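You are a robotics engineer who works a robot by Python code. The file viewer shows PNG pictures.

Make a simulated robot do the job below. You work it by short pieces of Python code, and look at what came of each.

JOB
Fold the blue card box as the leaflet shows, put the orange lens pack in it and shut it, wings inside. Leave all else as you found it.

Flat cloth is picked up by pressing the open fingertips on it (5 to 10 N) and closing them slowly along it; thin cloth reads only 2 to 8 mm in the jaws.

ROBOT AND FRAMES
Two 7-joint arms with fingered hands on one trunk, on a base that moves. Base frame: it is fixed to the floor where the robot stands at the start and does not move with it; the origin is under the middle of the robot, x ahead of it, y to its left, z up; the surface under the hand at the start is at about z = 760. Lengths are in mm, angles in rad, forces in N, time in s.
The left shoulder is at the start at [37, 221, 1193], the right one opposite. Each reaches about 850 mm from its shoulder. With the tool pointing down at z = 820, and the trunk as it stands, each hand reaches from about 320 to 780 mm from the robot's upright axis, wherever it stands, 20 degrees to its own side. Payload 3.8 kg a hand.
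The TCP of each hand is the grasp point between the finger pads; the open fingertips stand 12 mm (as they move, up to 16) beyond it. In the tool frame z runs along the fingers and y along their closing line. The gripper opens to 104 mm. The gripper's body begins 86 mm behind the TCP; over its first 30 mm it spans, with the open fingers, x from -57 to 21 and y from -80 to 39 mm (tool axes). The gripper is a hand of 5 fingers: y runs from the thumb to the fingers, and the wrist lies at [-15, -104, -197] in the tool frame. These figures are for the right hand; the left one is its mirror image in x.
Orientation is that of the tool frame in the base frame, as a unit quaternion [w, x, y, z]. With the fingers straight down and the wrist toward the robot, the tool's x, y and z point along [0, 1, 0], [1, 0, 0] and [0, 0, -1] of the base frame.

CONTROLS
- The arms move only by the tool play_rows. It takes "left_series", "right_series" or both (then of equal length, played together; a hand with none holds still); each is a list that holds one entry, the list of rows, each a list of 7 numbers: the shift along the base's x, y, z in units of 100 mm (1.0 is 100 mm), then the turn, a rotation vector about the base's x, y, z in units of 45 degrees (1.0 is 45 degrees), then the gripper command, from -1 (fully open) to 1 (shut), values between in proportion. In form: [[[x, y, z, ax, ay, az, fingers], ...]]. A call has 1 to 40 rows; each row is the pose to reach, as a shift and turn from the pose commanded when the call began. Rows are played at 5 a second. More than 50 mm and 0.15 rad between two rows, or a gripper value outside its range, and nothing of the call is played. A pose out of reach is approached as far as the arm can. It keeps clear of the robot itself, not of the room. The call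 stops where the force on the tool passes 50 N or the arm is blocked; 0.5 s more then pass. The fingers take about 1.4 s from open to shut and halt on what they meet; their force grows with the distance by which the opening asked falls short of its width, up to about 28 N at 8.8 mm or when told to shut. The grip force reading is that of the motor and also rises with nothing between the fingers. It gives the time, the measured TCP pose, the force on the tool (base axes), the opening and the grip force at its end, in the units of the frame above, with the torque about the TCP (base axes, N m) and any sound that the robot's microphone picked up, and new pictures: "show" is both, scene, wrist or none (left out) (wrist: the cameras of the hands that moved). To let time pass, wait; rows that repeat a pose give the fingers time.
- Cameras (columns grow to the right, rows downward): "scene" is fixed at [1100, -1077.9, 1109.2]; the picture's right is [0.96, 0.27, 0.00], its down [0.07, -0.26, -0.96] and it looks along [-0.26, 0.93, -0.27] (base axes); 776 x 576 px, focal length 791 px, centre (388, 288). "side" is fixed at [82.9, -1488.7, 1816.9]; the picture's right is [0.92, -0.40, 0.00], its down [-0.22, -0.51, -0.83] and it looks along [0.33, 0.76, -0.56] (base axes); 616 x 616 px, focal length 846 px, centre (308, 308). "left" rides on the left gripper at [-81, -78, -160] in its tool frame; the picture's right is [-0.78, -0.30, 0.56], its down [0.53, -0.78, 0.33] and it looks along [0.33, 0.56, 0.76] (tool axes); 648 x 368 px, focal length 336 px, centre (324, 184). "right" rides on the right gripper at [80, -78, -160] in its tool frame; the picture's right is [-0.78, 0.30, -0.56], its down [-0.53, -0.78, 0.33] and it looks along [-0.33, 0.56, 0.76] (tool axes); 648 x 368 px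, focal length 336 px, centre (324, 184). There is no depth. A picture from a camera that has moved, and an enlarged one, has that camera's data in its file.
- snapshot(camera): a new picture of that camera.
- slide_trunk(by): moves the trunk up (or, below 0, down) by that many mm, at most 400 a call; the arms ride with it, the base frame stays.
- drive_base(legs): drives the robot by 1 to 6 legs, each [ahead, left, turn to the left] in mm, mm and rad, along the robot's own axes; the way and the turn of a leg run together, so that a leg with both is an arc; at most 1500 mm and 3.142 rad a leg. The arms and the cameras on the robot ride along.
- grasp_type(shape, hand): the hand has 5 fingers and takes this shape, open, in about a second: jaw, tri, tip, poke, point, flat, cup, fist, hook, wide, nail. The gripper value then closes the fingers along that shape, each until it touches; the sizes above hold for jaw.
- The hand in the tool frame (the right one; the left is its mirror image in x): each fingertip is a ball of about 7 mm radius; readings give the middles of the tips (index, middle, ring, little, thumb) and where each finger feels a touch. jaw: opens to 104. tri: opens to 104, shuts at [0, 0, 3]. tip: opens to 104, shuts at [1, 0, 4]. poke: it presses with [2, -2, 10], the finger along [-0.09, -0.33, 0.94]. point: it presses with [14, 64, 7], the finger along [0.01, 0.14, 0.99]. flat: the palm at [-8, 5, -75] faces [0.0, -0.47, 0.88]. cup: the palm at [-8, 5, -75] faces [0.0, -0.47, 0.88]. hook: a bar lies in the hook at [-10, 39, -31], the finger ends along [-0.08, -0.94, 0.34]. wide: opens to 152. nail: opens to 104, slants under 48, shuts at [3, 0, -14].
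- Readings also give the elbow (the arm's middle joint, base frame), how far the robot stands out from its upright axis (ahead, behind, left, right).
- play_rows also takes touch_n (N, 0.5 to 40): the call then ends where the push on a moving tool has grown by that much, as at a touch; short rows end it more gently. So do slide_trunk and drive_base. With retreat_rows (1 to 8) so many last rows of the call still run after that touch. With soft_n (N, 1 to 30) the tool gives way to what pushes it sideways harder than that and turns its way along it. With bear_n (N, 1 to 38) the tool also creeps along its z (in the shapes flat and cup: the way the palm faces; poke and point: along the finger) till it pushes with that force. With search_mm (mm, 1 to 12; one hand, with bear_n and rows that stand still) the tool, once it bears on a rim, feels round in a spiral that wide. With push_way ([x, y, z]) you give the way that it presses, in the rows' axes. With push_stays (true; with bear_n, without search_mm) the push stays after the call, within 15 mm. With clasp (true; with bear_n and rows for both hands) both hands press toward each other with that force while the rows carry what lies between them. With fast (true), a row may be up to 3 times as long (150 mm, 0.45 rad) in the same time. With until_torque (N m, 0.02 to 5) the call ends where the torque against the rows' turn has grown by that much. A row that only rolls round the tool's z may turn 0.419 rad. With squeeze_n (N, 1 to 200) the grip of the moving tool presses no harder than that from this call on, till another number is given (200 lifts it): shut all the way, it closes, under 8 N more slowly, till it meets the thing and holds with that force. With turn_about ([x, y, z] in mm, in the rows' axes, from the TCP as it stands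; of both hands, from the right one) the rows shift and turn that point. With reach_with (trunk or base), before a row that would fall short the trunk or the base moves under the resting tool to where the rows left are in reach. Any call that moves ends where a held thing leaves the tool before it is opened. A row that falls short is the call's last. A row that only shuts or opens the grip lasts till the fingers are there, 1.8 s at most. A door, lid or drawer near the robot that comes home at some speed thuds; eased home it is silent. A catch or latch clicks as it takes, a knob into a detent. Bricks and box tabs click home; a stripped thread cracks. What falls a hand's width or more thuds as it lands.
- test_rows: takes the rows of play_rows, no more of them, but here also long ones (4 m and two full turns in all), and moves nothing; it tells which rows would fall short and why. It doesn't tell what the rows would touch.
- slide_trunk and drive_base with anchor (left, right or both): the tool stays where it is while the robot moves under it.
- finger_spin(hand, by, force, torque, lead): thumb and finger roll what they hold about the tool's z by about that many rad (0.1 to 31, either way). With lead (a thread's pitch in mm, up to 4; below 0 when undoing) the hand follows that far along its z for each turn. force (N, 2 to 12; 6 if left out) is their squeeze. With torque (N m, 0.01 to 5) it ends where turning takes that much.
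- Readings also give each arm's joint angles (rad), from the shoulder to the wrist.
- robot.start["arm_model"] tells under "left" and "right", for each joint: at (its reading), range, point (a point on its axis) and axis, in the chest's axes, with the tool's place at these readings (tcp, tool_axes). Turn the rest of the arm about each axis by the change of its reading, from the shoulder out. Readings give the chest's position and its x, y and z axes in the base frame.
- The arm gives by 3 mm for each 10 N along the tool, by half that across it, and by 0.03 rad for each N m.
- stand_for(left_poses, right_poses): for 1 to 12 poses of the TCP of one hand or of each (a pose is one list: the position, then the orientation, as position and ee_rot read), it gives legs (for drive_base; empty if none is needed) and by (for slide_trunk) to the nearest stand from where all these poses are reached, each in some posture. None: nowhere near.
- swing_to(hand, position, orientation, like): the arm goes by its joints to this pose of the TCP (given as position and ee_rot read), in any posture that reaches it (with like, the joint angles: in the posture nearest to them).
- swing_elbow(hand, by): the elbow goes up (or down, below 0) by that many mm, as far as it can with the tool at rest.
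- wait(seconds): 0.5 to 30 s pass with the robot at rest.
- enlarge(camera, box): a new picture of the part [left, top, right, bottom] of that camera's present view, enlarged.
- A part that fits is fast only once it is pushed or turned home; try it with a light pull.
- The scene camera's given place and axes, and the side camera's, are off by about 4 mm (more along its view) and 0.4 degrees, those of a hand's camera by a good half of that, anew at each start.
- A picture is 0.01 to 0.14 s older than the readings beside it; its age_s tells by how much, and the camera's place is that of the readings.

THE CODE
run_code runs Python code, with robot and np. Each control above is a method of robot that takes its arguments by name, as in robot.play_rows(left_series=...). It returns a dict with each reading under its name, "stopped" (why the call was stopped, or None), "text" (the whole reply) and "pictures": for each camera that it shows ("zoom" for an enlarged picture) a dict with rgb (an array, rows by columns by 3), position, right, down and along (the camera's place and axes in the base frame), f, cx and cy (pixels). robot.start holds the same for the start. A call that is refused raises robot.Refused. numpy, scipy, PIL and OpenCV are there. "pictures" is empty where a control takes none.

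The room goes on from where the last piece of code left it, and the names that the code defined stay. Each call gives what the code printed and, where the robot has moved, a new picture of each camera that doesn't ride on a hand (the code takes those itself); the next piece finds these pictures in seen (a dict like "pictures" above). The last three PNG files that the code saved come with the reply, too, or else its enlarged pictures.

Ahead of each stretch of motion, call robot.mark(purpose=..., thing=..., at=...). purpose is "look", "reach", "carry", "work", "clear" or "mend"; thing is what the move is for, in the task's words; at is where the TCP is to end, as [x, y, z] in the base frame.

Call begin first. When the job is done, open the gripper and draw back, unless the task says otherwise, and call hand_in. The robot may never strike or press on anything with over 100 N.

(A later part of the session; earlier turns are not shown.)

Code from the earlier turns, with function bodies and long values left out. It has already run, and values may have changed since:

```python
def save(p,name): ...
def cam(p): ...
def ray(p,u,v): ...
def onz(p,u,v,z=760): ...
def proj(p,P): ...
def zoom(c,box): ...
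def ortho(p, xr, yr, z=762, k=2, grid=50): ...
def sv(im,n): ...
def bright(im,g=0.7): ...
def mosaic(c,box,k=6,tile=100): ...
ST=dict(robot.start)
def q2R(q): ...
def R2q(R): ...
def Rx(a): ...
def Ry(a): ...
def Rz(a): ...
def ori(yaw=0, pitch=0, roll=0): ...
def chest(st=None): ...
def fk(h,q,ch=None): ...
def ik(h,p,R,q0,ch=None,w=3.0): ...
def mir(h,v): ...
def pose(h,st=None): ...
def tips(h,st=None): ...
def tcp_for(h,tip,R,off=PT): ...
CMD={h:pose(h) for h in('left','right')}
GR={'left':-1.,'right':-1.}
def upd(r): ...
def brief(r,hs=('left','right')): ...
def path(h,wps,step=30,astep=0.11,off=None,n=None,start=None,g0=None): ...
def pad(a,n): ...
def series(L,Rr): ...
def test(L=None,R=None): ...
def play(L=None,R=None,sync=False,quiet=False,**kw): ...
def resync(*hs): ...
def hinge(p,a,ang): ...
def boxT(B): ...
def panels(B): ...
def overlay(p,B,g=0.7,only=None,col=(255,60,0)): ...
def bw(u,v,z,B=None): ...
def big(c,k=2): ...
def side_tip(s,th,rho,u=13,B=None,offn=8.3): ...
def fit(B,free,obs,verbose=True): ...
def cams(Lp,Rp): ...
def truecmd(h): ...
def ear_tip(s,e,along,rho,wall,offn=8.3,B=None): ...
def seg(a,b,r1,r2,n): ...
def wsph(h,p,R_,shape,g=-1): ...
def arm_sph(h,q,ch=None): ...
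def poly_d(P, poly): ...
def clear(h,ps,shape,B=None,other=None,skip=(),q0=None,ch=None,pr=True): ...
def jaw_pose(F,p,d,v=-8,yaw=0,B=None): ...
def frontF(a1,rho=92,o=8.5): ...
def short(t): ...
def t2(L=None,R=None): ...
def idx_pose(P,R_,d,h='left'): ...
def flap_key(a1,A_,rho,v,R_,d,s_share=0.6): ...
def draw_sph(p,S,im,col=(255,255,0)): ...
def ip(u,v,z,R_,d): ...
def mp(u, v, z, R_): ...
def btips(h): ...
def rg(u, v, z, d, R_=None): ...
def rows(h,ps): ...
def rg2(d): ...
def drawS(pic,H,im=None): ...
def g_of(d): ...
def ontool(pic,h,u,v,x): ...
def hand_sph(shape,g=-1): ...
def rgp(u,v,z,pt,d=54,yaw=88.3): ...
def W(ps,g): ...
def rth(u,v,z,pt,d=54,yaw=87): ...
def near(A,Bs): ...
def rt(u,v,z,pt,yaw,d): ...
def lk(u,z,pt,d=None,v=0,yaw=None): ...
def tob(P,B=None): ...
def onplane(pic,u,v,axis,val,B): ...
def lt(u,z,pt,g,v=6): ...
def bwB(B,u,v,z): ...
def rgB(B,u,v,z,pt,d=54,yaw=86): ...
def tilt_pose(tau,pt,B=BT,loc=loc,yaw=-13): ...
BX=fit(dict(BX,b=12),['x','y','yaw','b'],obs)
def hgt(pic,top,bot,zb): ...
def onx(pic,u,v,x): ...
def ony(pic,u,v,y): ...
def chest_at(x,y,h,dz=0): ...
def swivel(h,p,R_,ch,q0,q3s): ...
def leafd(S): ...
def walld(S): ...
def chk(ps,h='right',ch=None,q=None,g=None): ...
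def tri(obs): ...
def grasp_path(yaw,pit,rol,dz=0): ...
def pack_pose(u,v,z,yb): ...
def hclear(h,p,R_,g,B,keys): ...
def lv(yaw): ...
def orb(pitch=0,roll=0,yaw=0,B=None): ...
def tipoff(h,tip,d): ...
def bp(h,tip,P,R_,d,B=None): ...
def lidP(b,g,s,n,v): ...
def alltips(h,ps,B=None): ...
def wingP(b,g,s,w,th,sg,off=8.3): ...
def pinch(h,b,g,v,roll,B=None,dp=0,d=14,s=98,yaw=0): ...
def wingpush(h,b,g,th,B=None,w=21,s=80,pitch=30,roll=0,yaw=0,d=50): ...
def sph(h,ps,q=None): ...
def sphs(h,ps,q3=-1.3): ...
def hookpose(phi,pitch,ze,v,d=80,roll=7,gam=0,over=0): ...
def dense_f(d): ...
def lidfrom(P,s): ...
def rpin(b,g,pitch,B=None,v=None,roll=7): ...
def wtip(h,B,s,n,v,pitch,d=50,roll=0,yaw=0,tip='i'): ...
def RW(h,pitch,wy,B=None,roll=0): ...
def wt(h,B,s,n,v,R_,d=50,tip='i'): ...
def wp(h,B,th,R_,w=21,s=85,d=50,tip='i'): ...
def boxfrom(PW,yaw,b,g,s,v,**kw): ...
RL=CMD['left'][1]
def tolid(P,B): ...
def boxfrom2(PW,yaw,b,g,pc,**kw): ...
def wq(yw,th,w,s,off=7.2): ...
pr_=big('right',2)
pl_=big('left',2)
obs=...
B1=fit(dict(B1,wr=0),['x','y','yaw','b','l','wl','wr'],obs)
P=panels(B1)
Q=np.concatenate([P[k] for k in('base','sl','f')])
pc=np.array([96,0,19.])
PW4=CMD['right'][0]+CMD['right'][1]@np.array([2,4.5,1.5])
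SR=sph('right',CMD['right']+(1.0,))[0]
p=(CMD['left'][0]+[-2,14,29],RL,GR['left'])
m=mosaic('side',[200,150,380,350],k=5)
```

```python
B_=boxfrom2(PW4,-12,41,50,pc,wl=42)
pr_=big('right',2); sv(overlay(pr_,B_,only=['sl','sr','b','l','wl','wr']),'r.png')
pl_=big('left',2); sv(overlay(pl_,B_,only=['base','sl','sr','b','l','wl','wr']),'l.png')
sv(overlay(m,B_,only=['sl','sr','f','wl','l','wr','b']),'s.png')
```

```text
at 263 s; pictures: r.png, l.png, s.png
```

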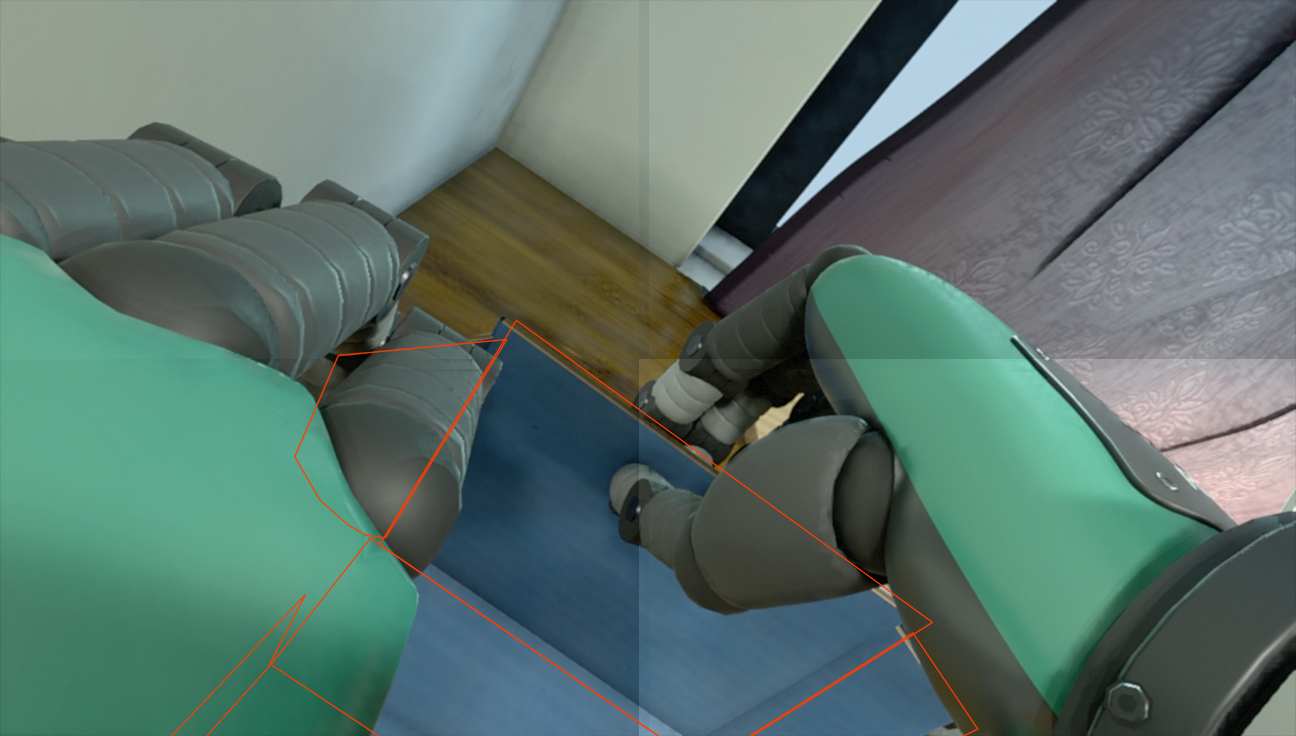

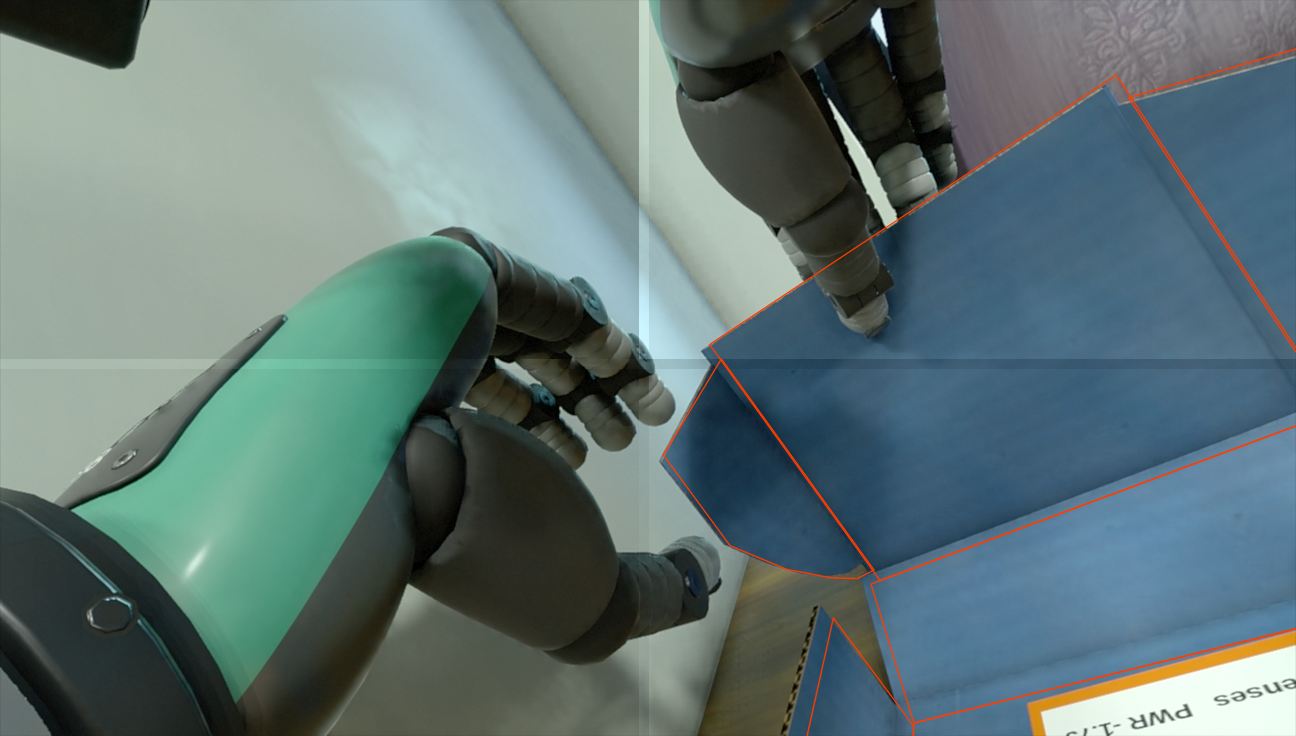

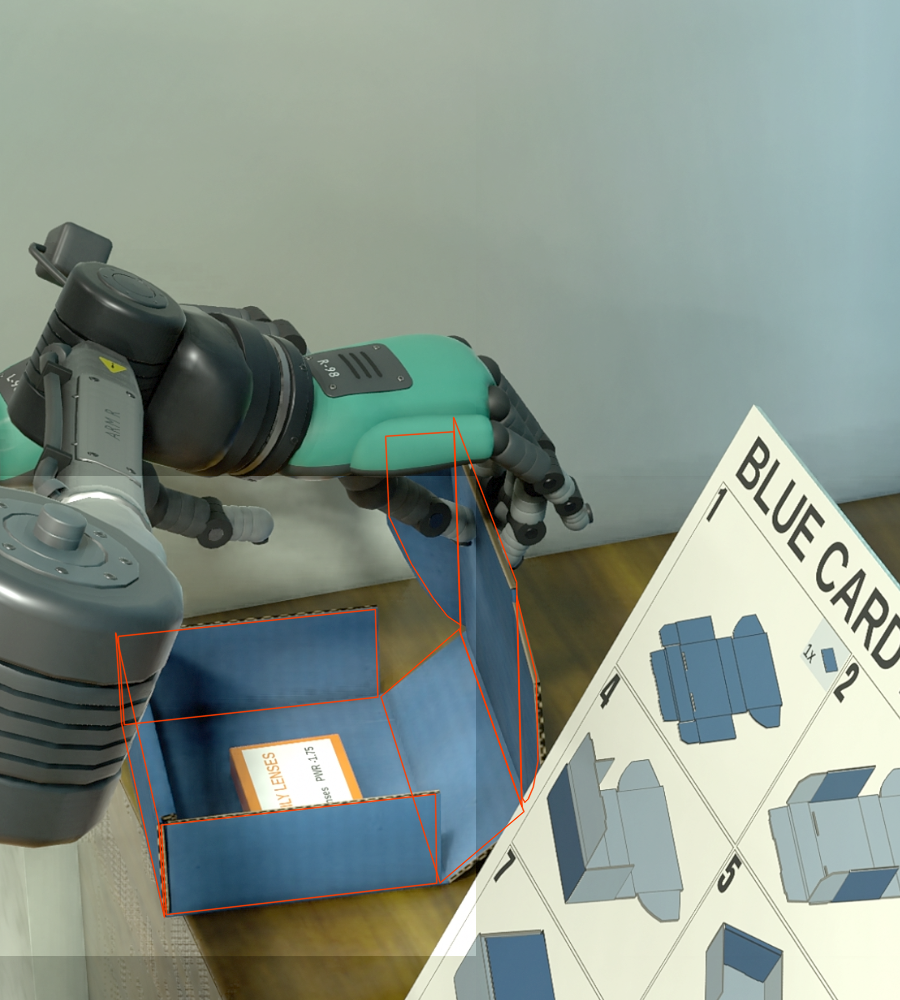

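```python
obs=[(m,'sr',3,167,823),(m,'sr',2,440,793),(m,'sl',2,376,608),(m,'base',2,446,880),(m,'l',2,515,590),(m,'b',1,465,632),
 (pl_,'l',1,704,349),(pl_,'l',2,1105,87),(pl_,'wl',5,661,460),(pl_,'b',1,866,574),(pl_,'sl',2,817,607),(pr_,'l',1,502,319)]
B1=fit(B_,['x','y','yaw','b','l','wl'],obs); BX.update(B1); iT=np.linalg.inv(boxT(BX))
print([tolid(t,B1) for t in tips('right')],tolid(PW4,B1))
a=tob(onz(m,231,748,z=778),B1); b=tob(onz(m,337,734,z=778),B1); c=tob(onz(pl_,1029,704,z=778),B1); d=tob(onz(pl_,1295,632,z=778),B1); e_=tob(onz(m,362,798,z=778),B1)
print(a,b,c,d,e_)
dr=(d-c)/np.linalg.norm(d-c); print('right corners',(a+89*dr).round(),(c+89*dr).round())
```

```text
{'x': 540.0, 'y': 1.3, 'yaw': -11.9, 'b': 38.5, 'l': 54.8, 'wl': 32.7} res [-0.0, -0.9, 0.3, -1.4, 1.8, -1.1, -0.3, -0.7, -0.2, -3.1, 0.7, -1.8, 1.0, 1.0, 1.4, -0.1, -0.4, 0.2, 1.0, 3.5, 3.8, 2.6, 0.8, 0.2]
[array([94.1, -5.9, 23.7]), array([91.9, -7.4,  7.2]), array([ 91.6,  -7.4, -10.9]), array([112.5, -36.6, -21.8]), array([92.1,  6.8, 16.4])] [94.6  0.4 16.5]
[40.7 20.1 16. ] [88.9 21.9 16. ] [94.3 27.4 16. ] [ 96.7 -35.6  16. ] [ 91.4 -30.9  16. ]
right corners [ 44. -69.  16.] [ 98. -62.  16.]
at 263 s; pictures: none, as the robot has not moved
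```

```python
pc=np.array([94.6,0.4,16.5])
def wq(yw,th,w,s,off=7.2,g=58):
    Bq=boxfrom2(PW4,yw,38,g,pc,wl=th); return bp('left','i',wingP(38,g,s,w,th,1,off),RL,50,Bq),Bq
Bn=dict(B1,wl=40)
wl=[wt('left',Bn,111,28,88,RL),wt('left',Bn,108,7,97,RL),wt('left',Bn,98,2,99,RL),wq(-11.9,38,25,87.5,12,55)[0]]
psL=path('left',wl,step=12)
SLs=clear('left',psL,'jaw',Bn,other=SR); print([near(a,SR)[0] for a in SLs],[round(walld(a)) for a in SLs],[hclear('left',*p,Bn,['wl'])['wl'] for p in psL])
planD=[(-8,41,25,87.5,8,56),(1,50,25,87.5,6.5,57),(5,60,25,88,5,58),(5,70,25,88,4.3,58),(2.5,81,25,88,4.3,58),(0,92,25,88,4.3,58)]
for c in planD:
    p,Bq=wq(*c); S=sph('left',p)[0]; print(c,p[0].round(1),near(S,SR),round(walld(S)),hclear('left',*p,Bq,['wl','l','sl']))
```

```text
left {'wallside': (25, 5), 'wallfront': (29, 6), 'b_sl': (30, 6), 'b_l': (17, 4), 'b_wl': (3, 6), 'other': (34, 3)} q [0.57, 0.73, -1.2, 1.86, -0.91, -1.13, 1.76] elb [321.5 378.3 987.3]
[35, 39, 36, 34, 34, 42, 52] [39, 35, 32, 29, 26, 25, 25] [23.8, 16.4, 9.1, 4.6, 6.7, 3.6, 3.0]
(-8, 41, 25, 87.5, 8, 56) [675.6  72.1 861.8] (54, 7, 0) 28 {'wl': -1.6, 'l': 16.4, 'sl': 29.6}
(1, 50, 25, 87.5, 6.5, 57) [658.8  68.3 861.1] (58, 7, 0) 33 {'wl': -2.8, 'l': 16.4, 'sl': 30.2}
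(5, 60, 25, 88, 5, 58) [649.8  62.5 860.8] (55, 21, 58) 39 {'wl': -4.1, 'l': 16.1, 'sl': 28.8}
(5, 70, 25, 88, 4.3, 58) [647.4  58.  860.5] (51, 22, 58) 44 {'wl': -4.8, 'l': 16.1, 'sl': 26.3}
(2.5, 81, 25, 88, 4.3, 58) [648.4  54.6 860.3] (48, 21, 58) 47 {'wl': -4.8, 'l': 16.2, 'sl': 23.6}
(0, 92, 25, 88, 4.3, 58) [650.1  50.9 860.1] (44, 21, 58) 51 {'wl': -4.8, 'l': 16.3, 'sl': 22.0}
at 263 s; pictures: none, as the robot has not moved
```

```python
wl=[wt('left',Bn,112,28,88,RL),wt('left',Bn,111,7,96,RL),wt('left',Bn,100,0,99,RL),wq(-11.9,36,25,87.5,12,55)[0]]
psL=path('left',wl,step=10)
fold=path('left',[wq(*c)[0] for c in planD[:3]]+[wq(5,65,25,88,4.6,58)[0]],step=4,start=psL[-1][:2])
robot.mark(purpose='work',thing="fold the lid's left wing square",at=[650,51,860])
r=play(L=psL+fold+[fold[-1]]*2,R=[CMD['right']+(1.0,)],squeeze_n=17)
print(np.array(ST['right_fingertips']))
B_=wq(5,65,25,88,4.6,58)[1]
m=mosaic('side',[200,150,380,350],k=5); sv(overlay(m,B_,only=['sl','sr','f','wl','l','wr','b']),'s.png')
pr_=big('right',2); sv(overlay(pr_,B_,only=['sl','sr','b','l','wl','wr']),'r.png')
pl_=big('left',2); sv(overlay(pl_,B_,only=['base','sl','sr','b','l','wl','wr']),'l.png')
```

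```text
t 268.0 stopped: None
  left tcp [650.2, 59.6, 860.6] F [2.0, 2.2, -0.6] T [-0.06, 0.04, 0.05] w 37.7 gf 0.0 elb [311.4, 378.0, 980.1] idx [669.2  53.  878. ] th [636.4  59.7 838.6]
  right tcp [688.3, -15.7, 887.3] F [-1.5, -1.5, 0.1] T [-0.02, 0.01, 0.14] w 7.6 gf 17.0 elb [386.7, -351.8, 1083.3] idx [696.7  -9.2 888.7] th [685.3 -15.4 885.8]
  | left_mean force: [1.89, 2.05, 0.74]
  | left_touch: [[-11.5, 27.6, -3.1], -, -, -, -]
  | right_mean force: [-1.72, -1.74, -0.28]
  | right_touch: [[5.0, 4.5, 2.3], [-11.1, 5.2, 1.6], [-27.5, 5.8, 1.5], -, [-0.1, 0.6, 2.3]]
  | left joints allow a turn about the tool's z of: [2.269, -1.222]
  | right joints allow a turn about the tool's z of: [2.443, -6.283]
  | stops so far: 1
[[  6.2   8.2   2.9]
 [-10.    9.8   3.5]
 [-27.6  11.2   3.3]
 [-42.3  38.2 -12.4]
 [  0.3  -3.4   0.2]]
at 268 s; pictures: scene, side, s.png, r.png, l.png
```

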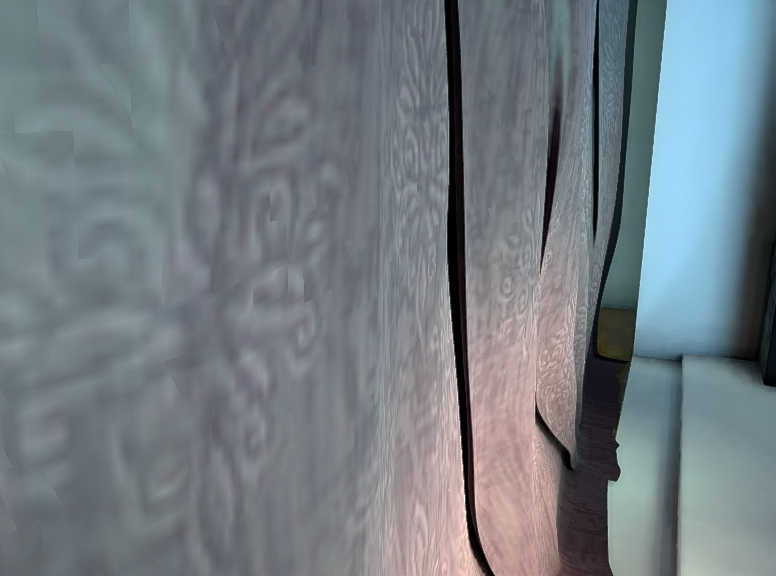

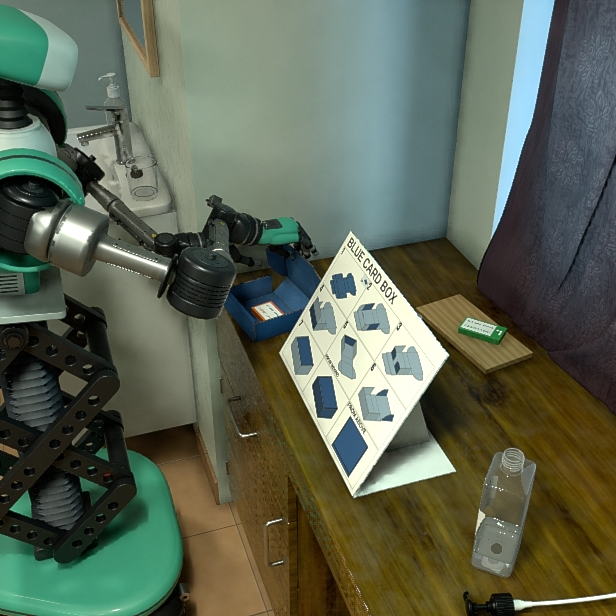

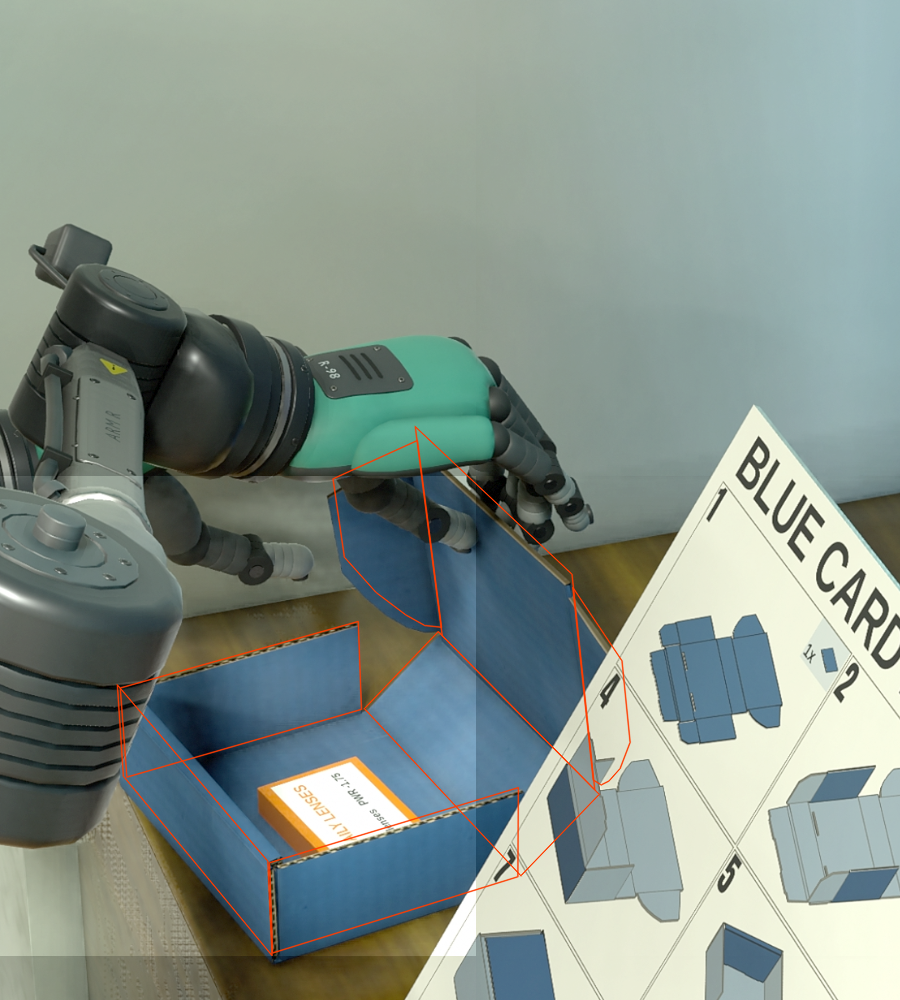

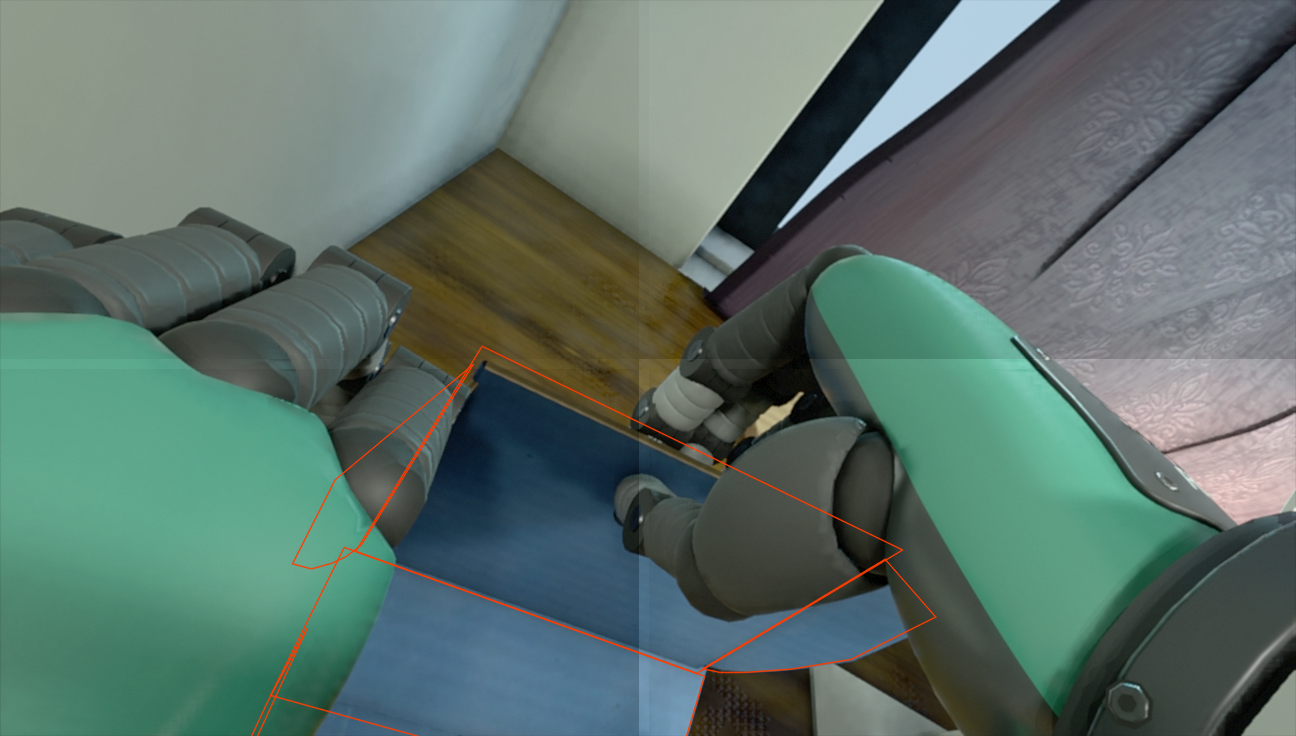

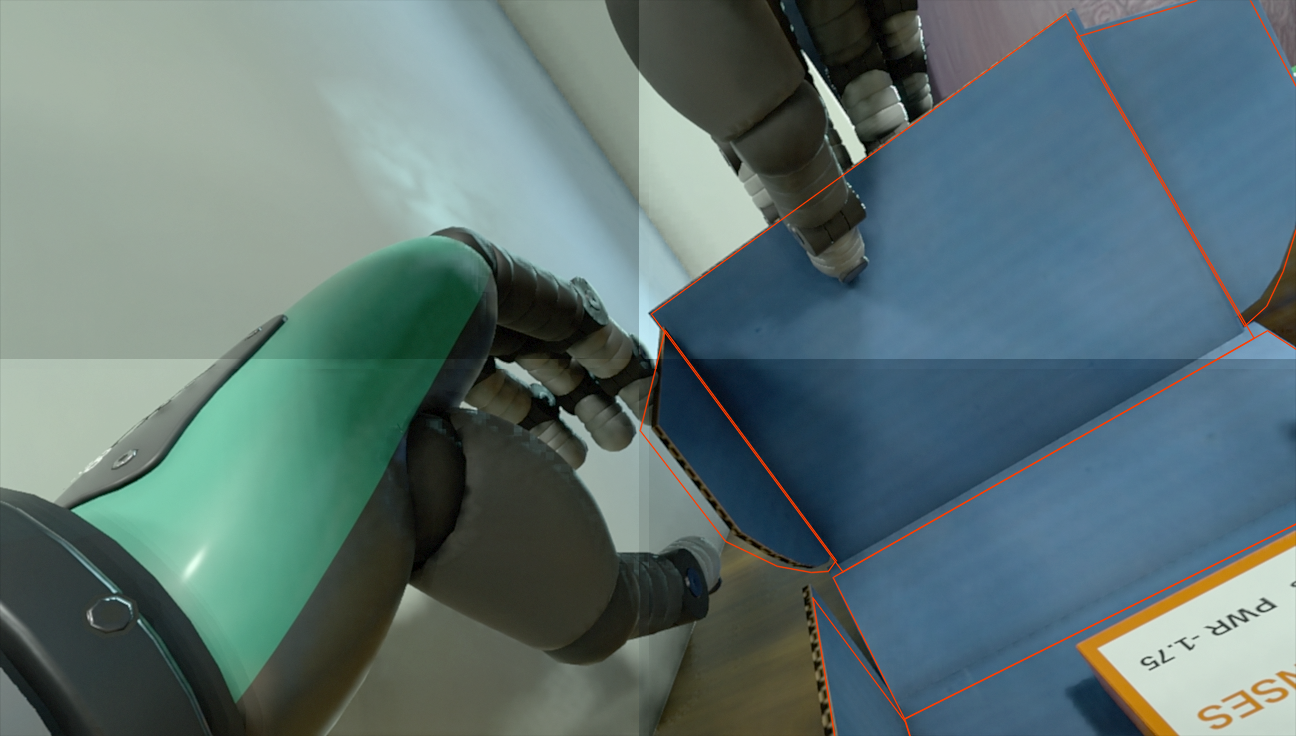

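```python
planE=[(2,82,26,88,7,58),(-2.5,96,26,88,7,58)]
for c in planE: print(wq(*c)[0][0].round(1),near(sph('left',wq(*c)[0])[0],SR))
psL=path('left',[wq(*c)[0] for c in planE],step=2.6)
r=play(L=psL+[psL[-1]]*3)
B_=wq(*planE[-1])[1]
m=mosaic('side',[200,150,380,350],k=5); sv(overlay(m,B_,only=['sl','sr','f','wl','l','wr','b']),'s.png')
pl_=big('left',2); sv(overlay(pl_,B_,only=['base','sl','sr','b','l','wl','wr']),'l.png')
```

```text
[648.2  57.2 860.2] (50, 21, 58)
[651.2  52.8 860. ] (46, 21, 58)
t 269.9 stopped: None
  left tcp [652.8, 52.2, 861.3] F [0.5, 4.6, 0.8] T [-0.14, -0.01, 0.09] w 37.4 gf 0.0 elb [314.2, 371.2, 975.3] idx [671.8  45.6 878.7] th [639.   52.3 839.3]
  right tcp [688.8, -17.0, 885.0] F [0.7, -3.4, -0.1] T [-0.02, 0.0, 0.14] w 8.3 gf 17.6 elb [386.7, -351.8, 1083.3] idx [698.7 -10.3 885.4] th [686.9 -17.4 884.2]
  | left_mean force: [0.11, 4.23, 0.78]
  | left_touch: [[-11.5, 27.7, -0.9], -, -, -, -]
  | right_mean force: [-0.34, -4.28, -0.07]
  | right_touch: [[5.1, 4.4, 1.8], [-12.0, 4.8, 2.3], [-29.1, 6.3, 0.1], -, [0.7, 2.0, 1.0]]
  | left joints allow a turn about the tool's z of: [2.269, -1.222]
  | stops so far: 1
at 270 s; pictures: scene, side, s.png, l.png
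```

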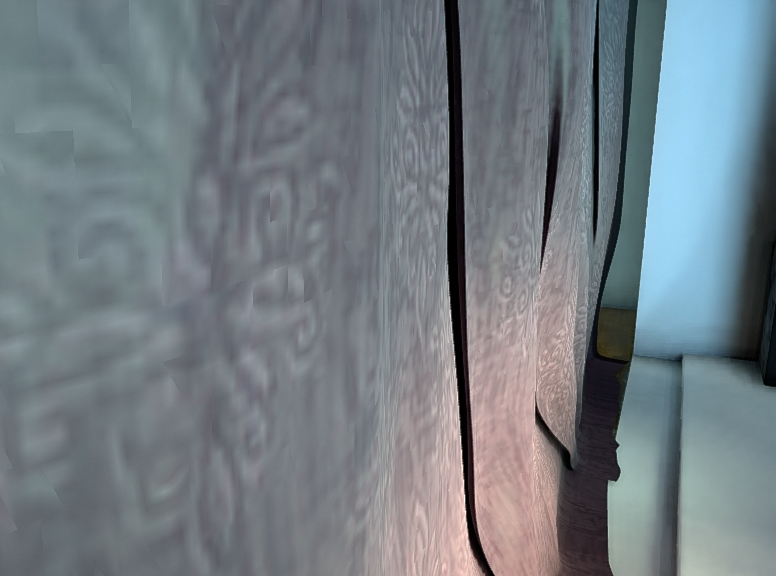

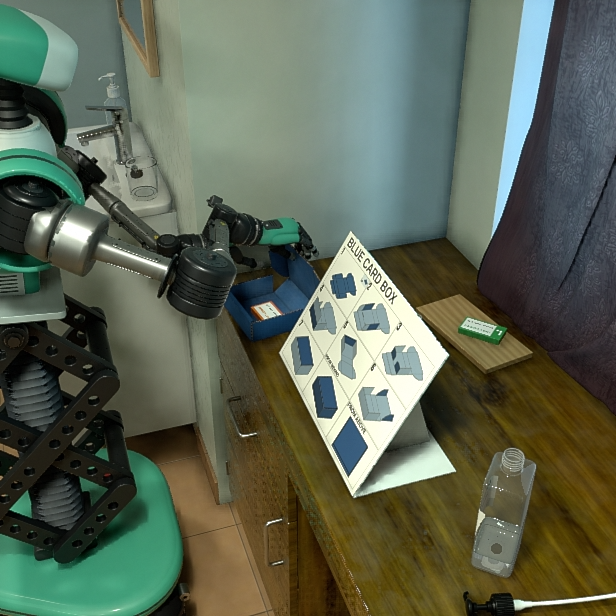

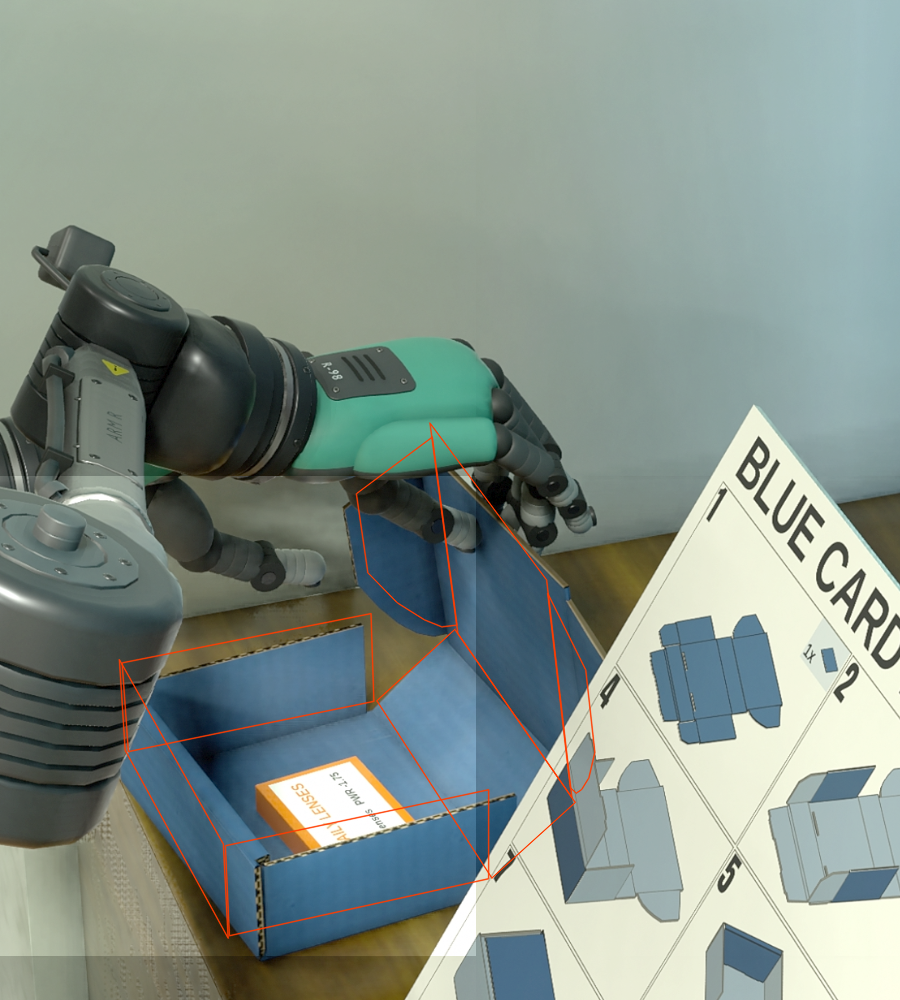

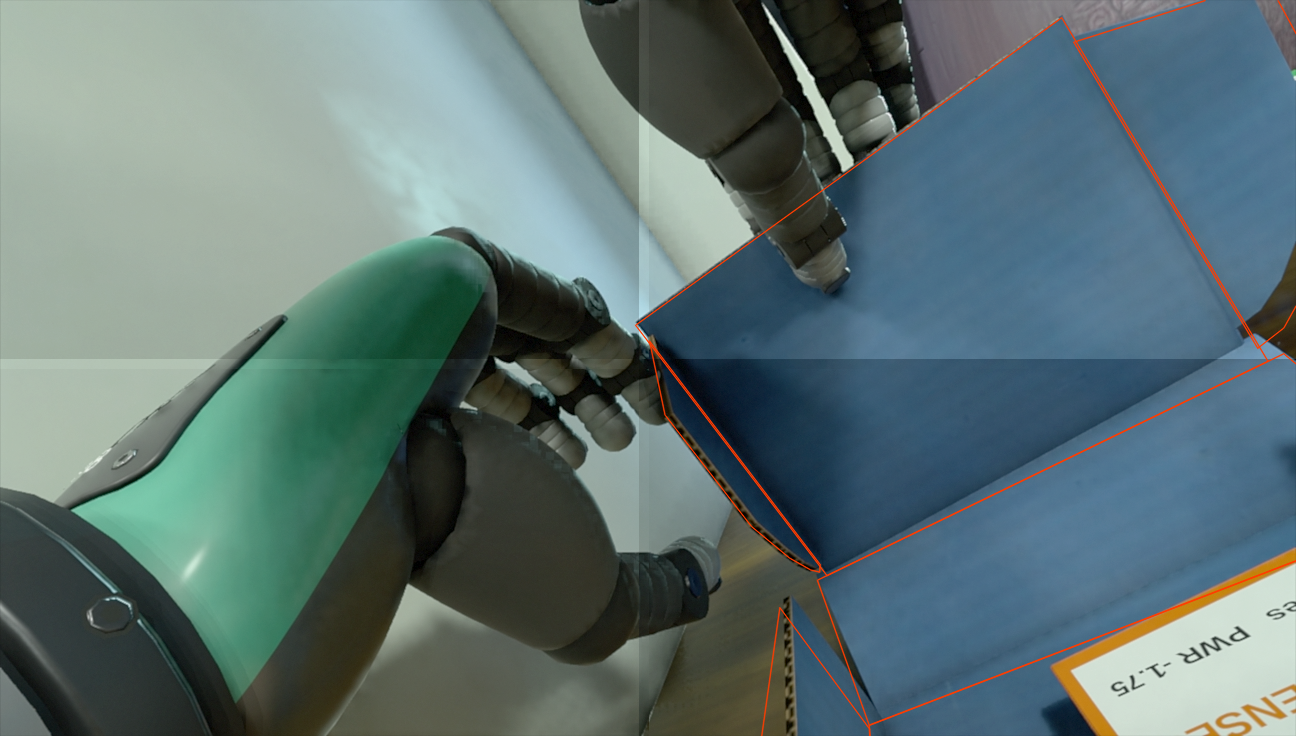

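```python
obs=[(m,'sr',3,264,862),(m,'sr',2,514,795),(m,'sl',2,362,626),(m,'l',2,567,586),(m,'b',1,447,637),(m,'wl',5,346,510),
 (pl_,'l',1,640,324),(pl_,'l',2,1062,17),(pl_,'wl',5,669,412),(pl_,'b',2,1256,334),(pl_,'sl',2,788,598)]
B1=fit(B_,['x','y','yaw','b','l','wl'],obs); BX.update(B1); iT=np.linalg.inv(boxT(BX)); print(tolid(tips('left')[0],B1))
W0=dict(BX,yaw=0)
def wo(p,pitch,roll=0,yaw=0,d=50): return (np.array(p,float),Rz(yaw)@orb(pitch,roll,0,W0),g_of(d))
relL=path('left',[wq(-1,76,25,88,8,58)[0],wq(-5,58,25,88,9,57)[0],wq(-8,46,25,89,12,56)[0]],step=6)
Bq=boxfrom2(PW4,-8,39,53,pc,wl=50); print(Bq['x'],Bq['y'])
pR0,RR0=CMD['right']
upL=path('left',[(relL[-1][0]+[-2,0,22],RL),wo((640,72,898),48,0,0)],step=14,start=relL[-1][:2])
outR=[(pR0,RR0,g_of(30)),(pR0,RR0,g_of(45))]+path('right',[(pR0+[-4,-5,29],RR0),wo((660,-75,917),26,5,0,48),wo((612,-128,900),42,2,0,50),wo((600,-132,880),53,0,-2,50)],step=20,start=(pR0,RR0),g0=g_of(45))
n0=len(relL); psR=[(pR0,RR0,1.0)]*(n0-1)+outR
Rpl=Rz(-3)@orb(24,-7,0,W0); PINL=np.array([-1,3,1.5])
ptL=bwB(Bq,*lidP(39,53,94,0,-28)); pinL=(ptL-Rpl@PINL,Rpl,g_of(44)); print(ptL,pinL[0])
inL=path('left',[wo((640,62,915),28,-3,0,48),wo((668,0,920),24,-7,-3,44),(pinL[0]+[0,0,31],Rpl,pinL[2])],step=20,start=upL[-1][:2])
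psL=relL+upL; psL=psL+[psL[-1]]*(len(psR)-len(psL)-3)+inL
n=len(psL); print(n,len(psR),n0,len(upL))
SRs=clear('right',pad(psR,n),'jaw',None); SLs=clear('left',psL,'jaw',None,other=SRs)
print([near(a,b)[0] for a,b in zip(SLs,SRs)]); print([round(walld(a)) for a in SLs]); print([round(leafd(a)) for a in SRs])
print([round(min(hclear('left',*p,Bq,['wl','l','wr']).values())) for p in psL]); print([round(min(hclear('right',*p,Bq,['wr','l','sr']).values())) for p in psR])
t2(L=psL,R=psR)
```

```text
{'x': 546.7, 'y': -42.8, 'yaw': 3.6, 'b': 37.6, 'l': 60.1, 'wl': 92.5} res [0.5, 0.2, 1.5, -1.8, 1.3, -1.7, -0.5, -2.1, -0.4, -1.5, -0.1, -2.3, -0.4, 0.1, 0.8, 0.4, 2.3, 1.4, 2.8, 2.7, 2.5, 2.9]
[89.8 16.7 80.4]
537.4824278284292 -8.872072517709505
[686.9 -58.1 886.8] [683.6 -56.8 886.8]
24 17 6 5
right {} q [1.03, 0.79, -1.85, 2.05, -0.84, -1.43, 1.94] elb [ 302.4 -428.3 1053.2]
left {'wallside': (26, 6), 'wallfront': (29, 5), 'other': (-7, 14)} q [0.83, 0.43, -1.1, 1.86, -0.09, -1.29, 1.26] elb [392.7 293.3 997. ]
[52, 55, 57, 56, 54, 53, 41, 55, 54, 55, 56, 41, 22, 8, -7, 27, 78, 90, 98, 95, 87, 77, 68, 60]
[43, 38, 34, 31, 28, 26, 26, 26, 27, 29, 31, 31, 31, 31, 30, 32, 35, 40, 47, 46, 43, 40, 43, 42]
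[111, 111, 111, 111, 111, 111, 111, 111, 106, 88, 69, 54, 42, 40, 42, 44, 44, 44, 44, 44, 44, 44, 44, 44]
[-6, -4, -6, -7, -1, 4, 6, 7, 13, 18, 26, 26, 26, 26, 29, 31, 32, 31, 24, 15, 10, 10, 12, 13]
[-6, -6, -6, -6, -6, 1, 8, 10, 12, 11, 9, 10, 17, 29, 41, 46, 51]
every row is in reach
at 270 s; pictures: scene, side
```

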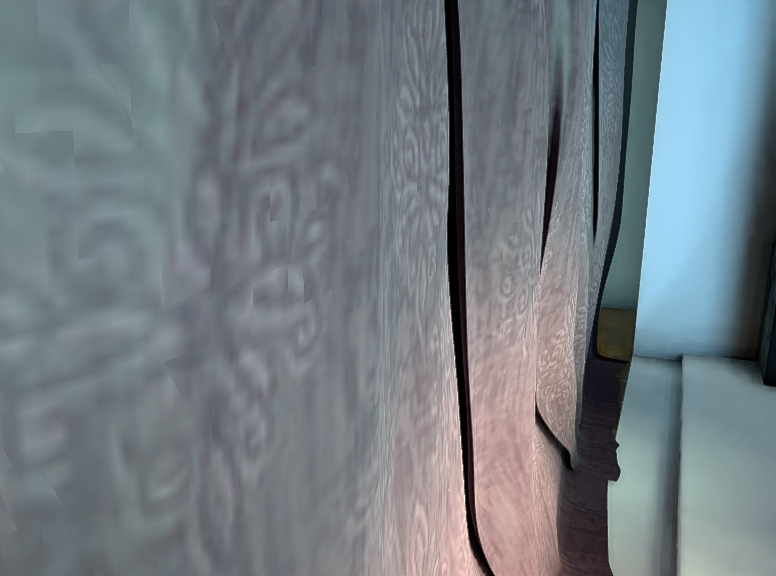

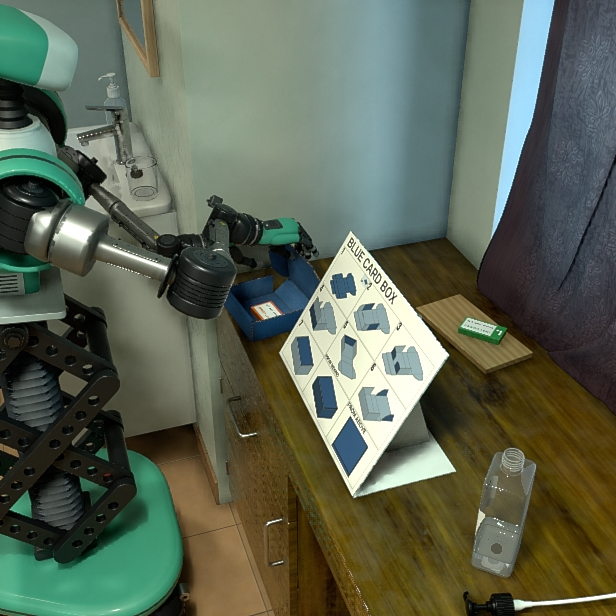

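```python
outR=[(pR0,RR0,g_of(30)),(pR0,RR0,g_of(45))]+path('right',[(pR0+[-4,-5,29],RR0),wo((660,-72,918),25,9,5,48),wo((615,-122,905),38,12,14,50),wo((600,-130,880),53,6,10,50)],step=20,start=(pR0,RR0),g0=g_of(45))
psR=[(pR0,RR0,1.0)]*(n0-1)+outR
psL=relL+upL; psL=psL+[psL[-1]]*(len(psR)-len(psL)-3)+inL
n=len(psL); print(n,len(psR),n0,len(upL))
SRs=clear('right',pad(psR,n),'jaw',None); SLs=clear('left',psL,'jaw',None,other=SRs)
print([near(a,b)[0] for a,b in zip(SLs,SRs)]); print('lag',min(near(a,b)[0] for a,b in zip(SLs[1:],SRs)),min(near(a,b)[0] for a,b in zip(SLs,SRs[1:]))); print([round(leafd(a)) for a in SRs])
print([round(min(hclear('right',*p,Bq,['wr','l','sr']).values())) for p in psR])
t2(L=psL,R=psR)
```

```text
25 18 6 5
right {'leaflet': (34, 14)} q [0.84, 0.99, -1.61, 2.05, -1.09, -0.94, 2.12] elb [ 247.3 -462.5 1056.4]
left {'wallside': (26, 6), 'wallfront': (29, 5)} q [0.83, 0.43, -1.1, 1.86, -0.09, -1.29, 1.26] elb [392.7 293.3 997. ]
[52, 55, 57, 56, 54, 53, 41, 54, 56, 63, 60, 54, 53, 58, 67, 59, 73, 104, 114, 118, 109, 99, 87, 75, 59]
lag 33 52
[111, 111, 111, 111, 111, 111, 111, 111, 106, 90, 70, 56, 44, 36, 34, 36, 39, 41, 41, 41, 41, 41, 41, 41, 41]
[-6, -6, -6, -6, -6, 1, 8, 9, 12, 11, 9, 9, 13, 27, 36, 41, 45, 48]
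every row is in reach
at 270 s; pictures: scene, side
```

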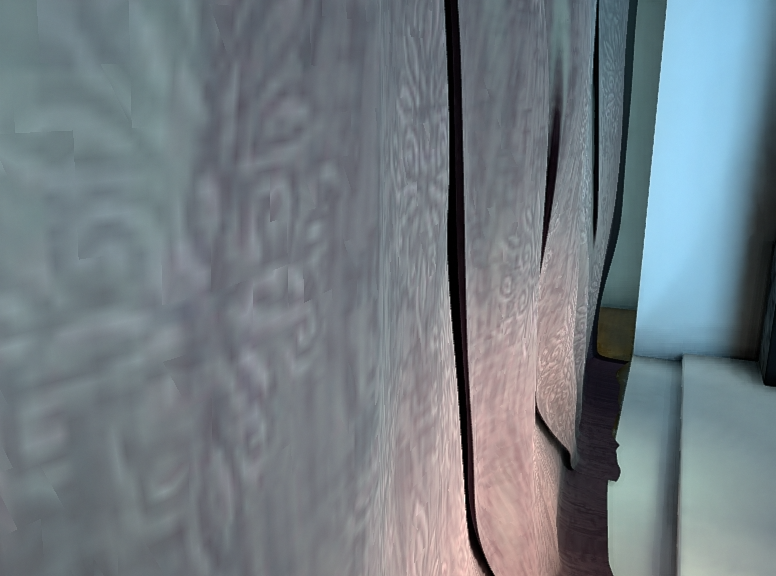

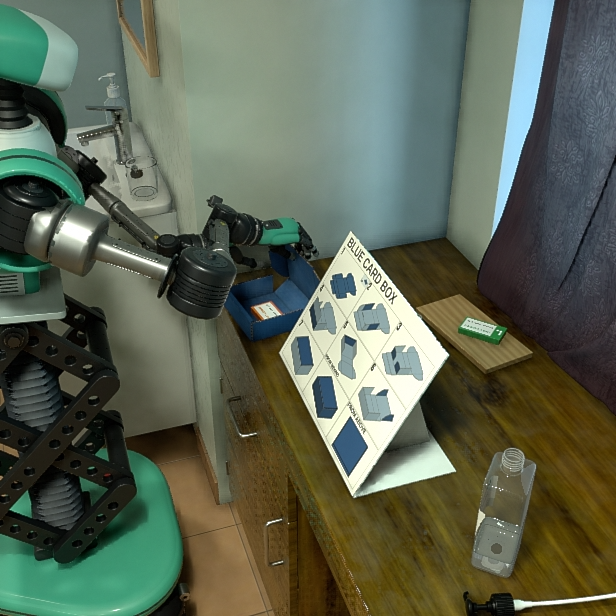

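```python
robot.mark(purpose='clear',thing="let go of the left wing and the lid",at=[640,72,898])
k=n0+1
r=play(L=psL[:k],R=psR[:k],squeeze_n=12)
print(np.array(ST['right_fingertips']))
m=mosaic('side',[200,150,380,350],k=5); sv(overlay(m,Bq,only=['sl','sr','f','wl','l','wr','b']),'s.png')
pl_=big('left',2); sv(overlay(pl_,Bq,only=['base','sl','sr','b','l','wl','wr']),'l.png')
pr_=big('right',2); sv(overlay(pr_,Bq,only=['sl','sr','b','l','wl','wr']),'r.png')
```

```text
t 271.9 stopped: None
  left tcp [676.9, 73.4, 877.3] F [0.3, 0.2, 0.5] T [0.02, 0.01, 0.0] w 37.1 gf 0.1 elb [320.0, 384.3, 993.1] idx [695.9  66.7 894.7] th [663.1  73.6 855.3]
  right tcp [688.6, -14.9, 885.6] F [0.8, -0.9, -0.4] T [-0.03, 0.03, 0.01] w 20.9 gf 0.0 elb [390.9, -350.7, 1084.5] idx [706.4  -8.5 890.4] th [678.7 -14.3 880. ]
  | left joints allow a turn about the tool's z of: [2.094, -1.047]
  | right joints allow a turn about the tool's z of: [2.443, -6.283]
  | stops so far: 1
[[  6.2  18.2   3.6]
 [-11.4  17.2   3.3]
 [-26.3  16.5   0.4]
 [-43.7  44.7 -12.7]
 [  0.4 -11.3   1.2]]
at 272 s; pictures: scene, side, s.png, l.png, r.png
```

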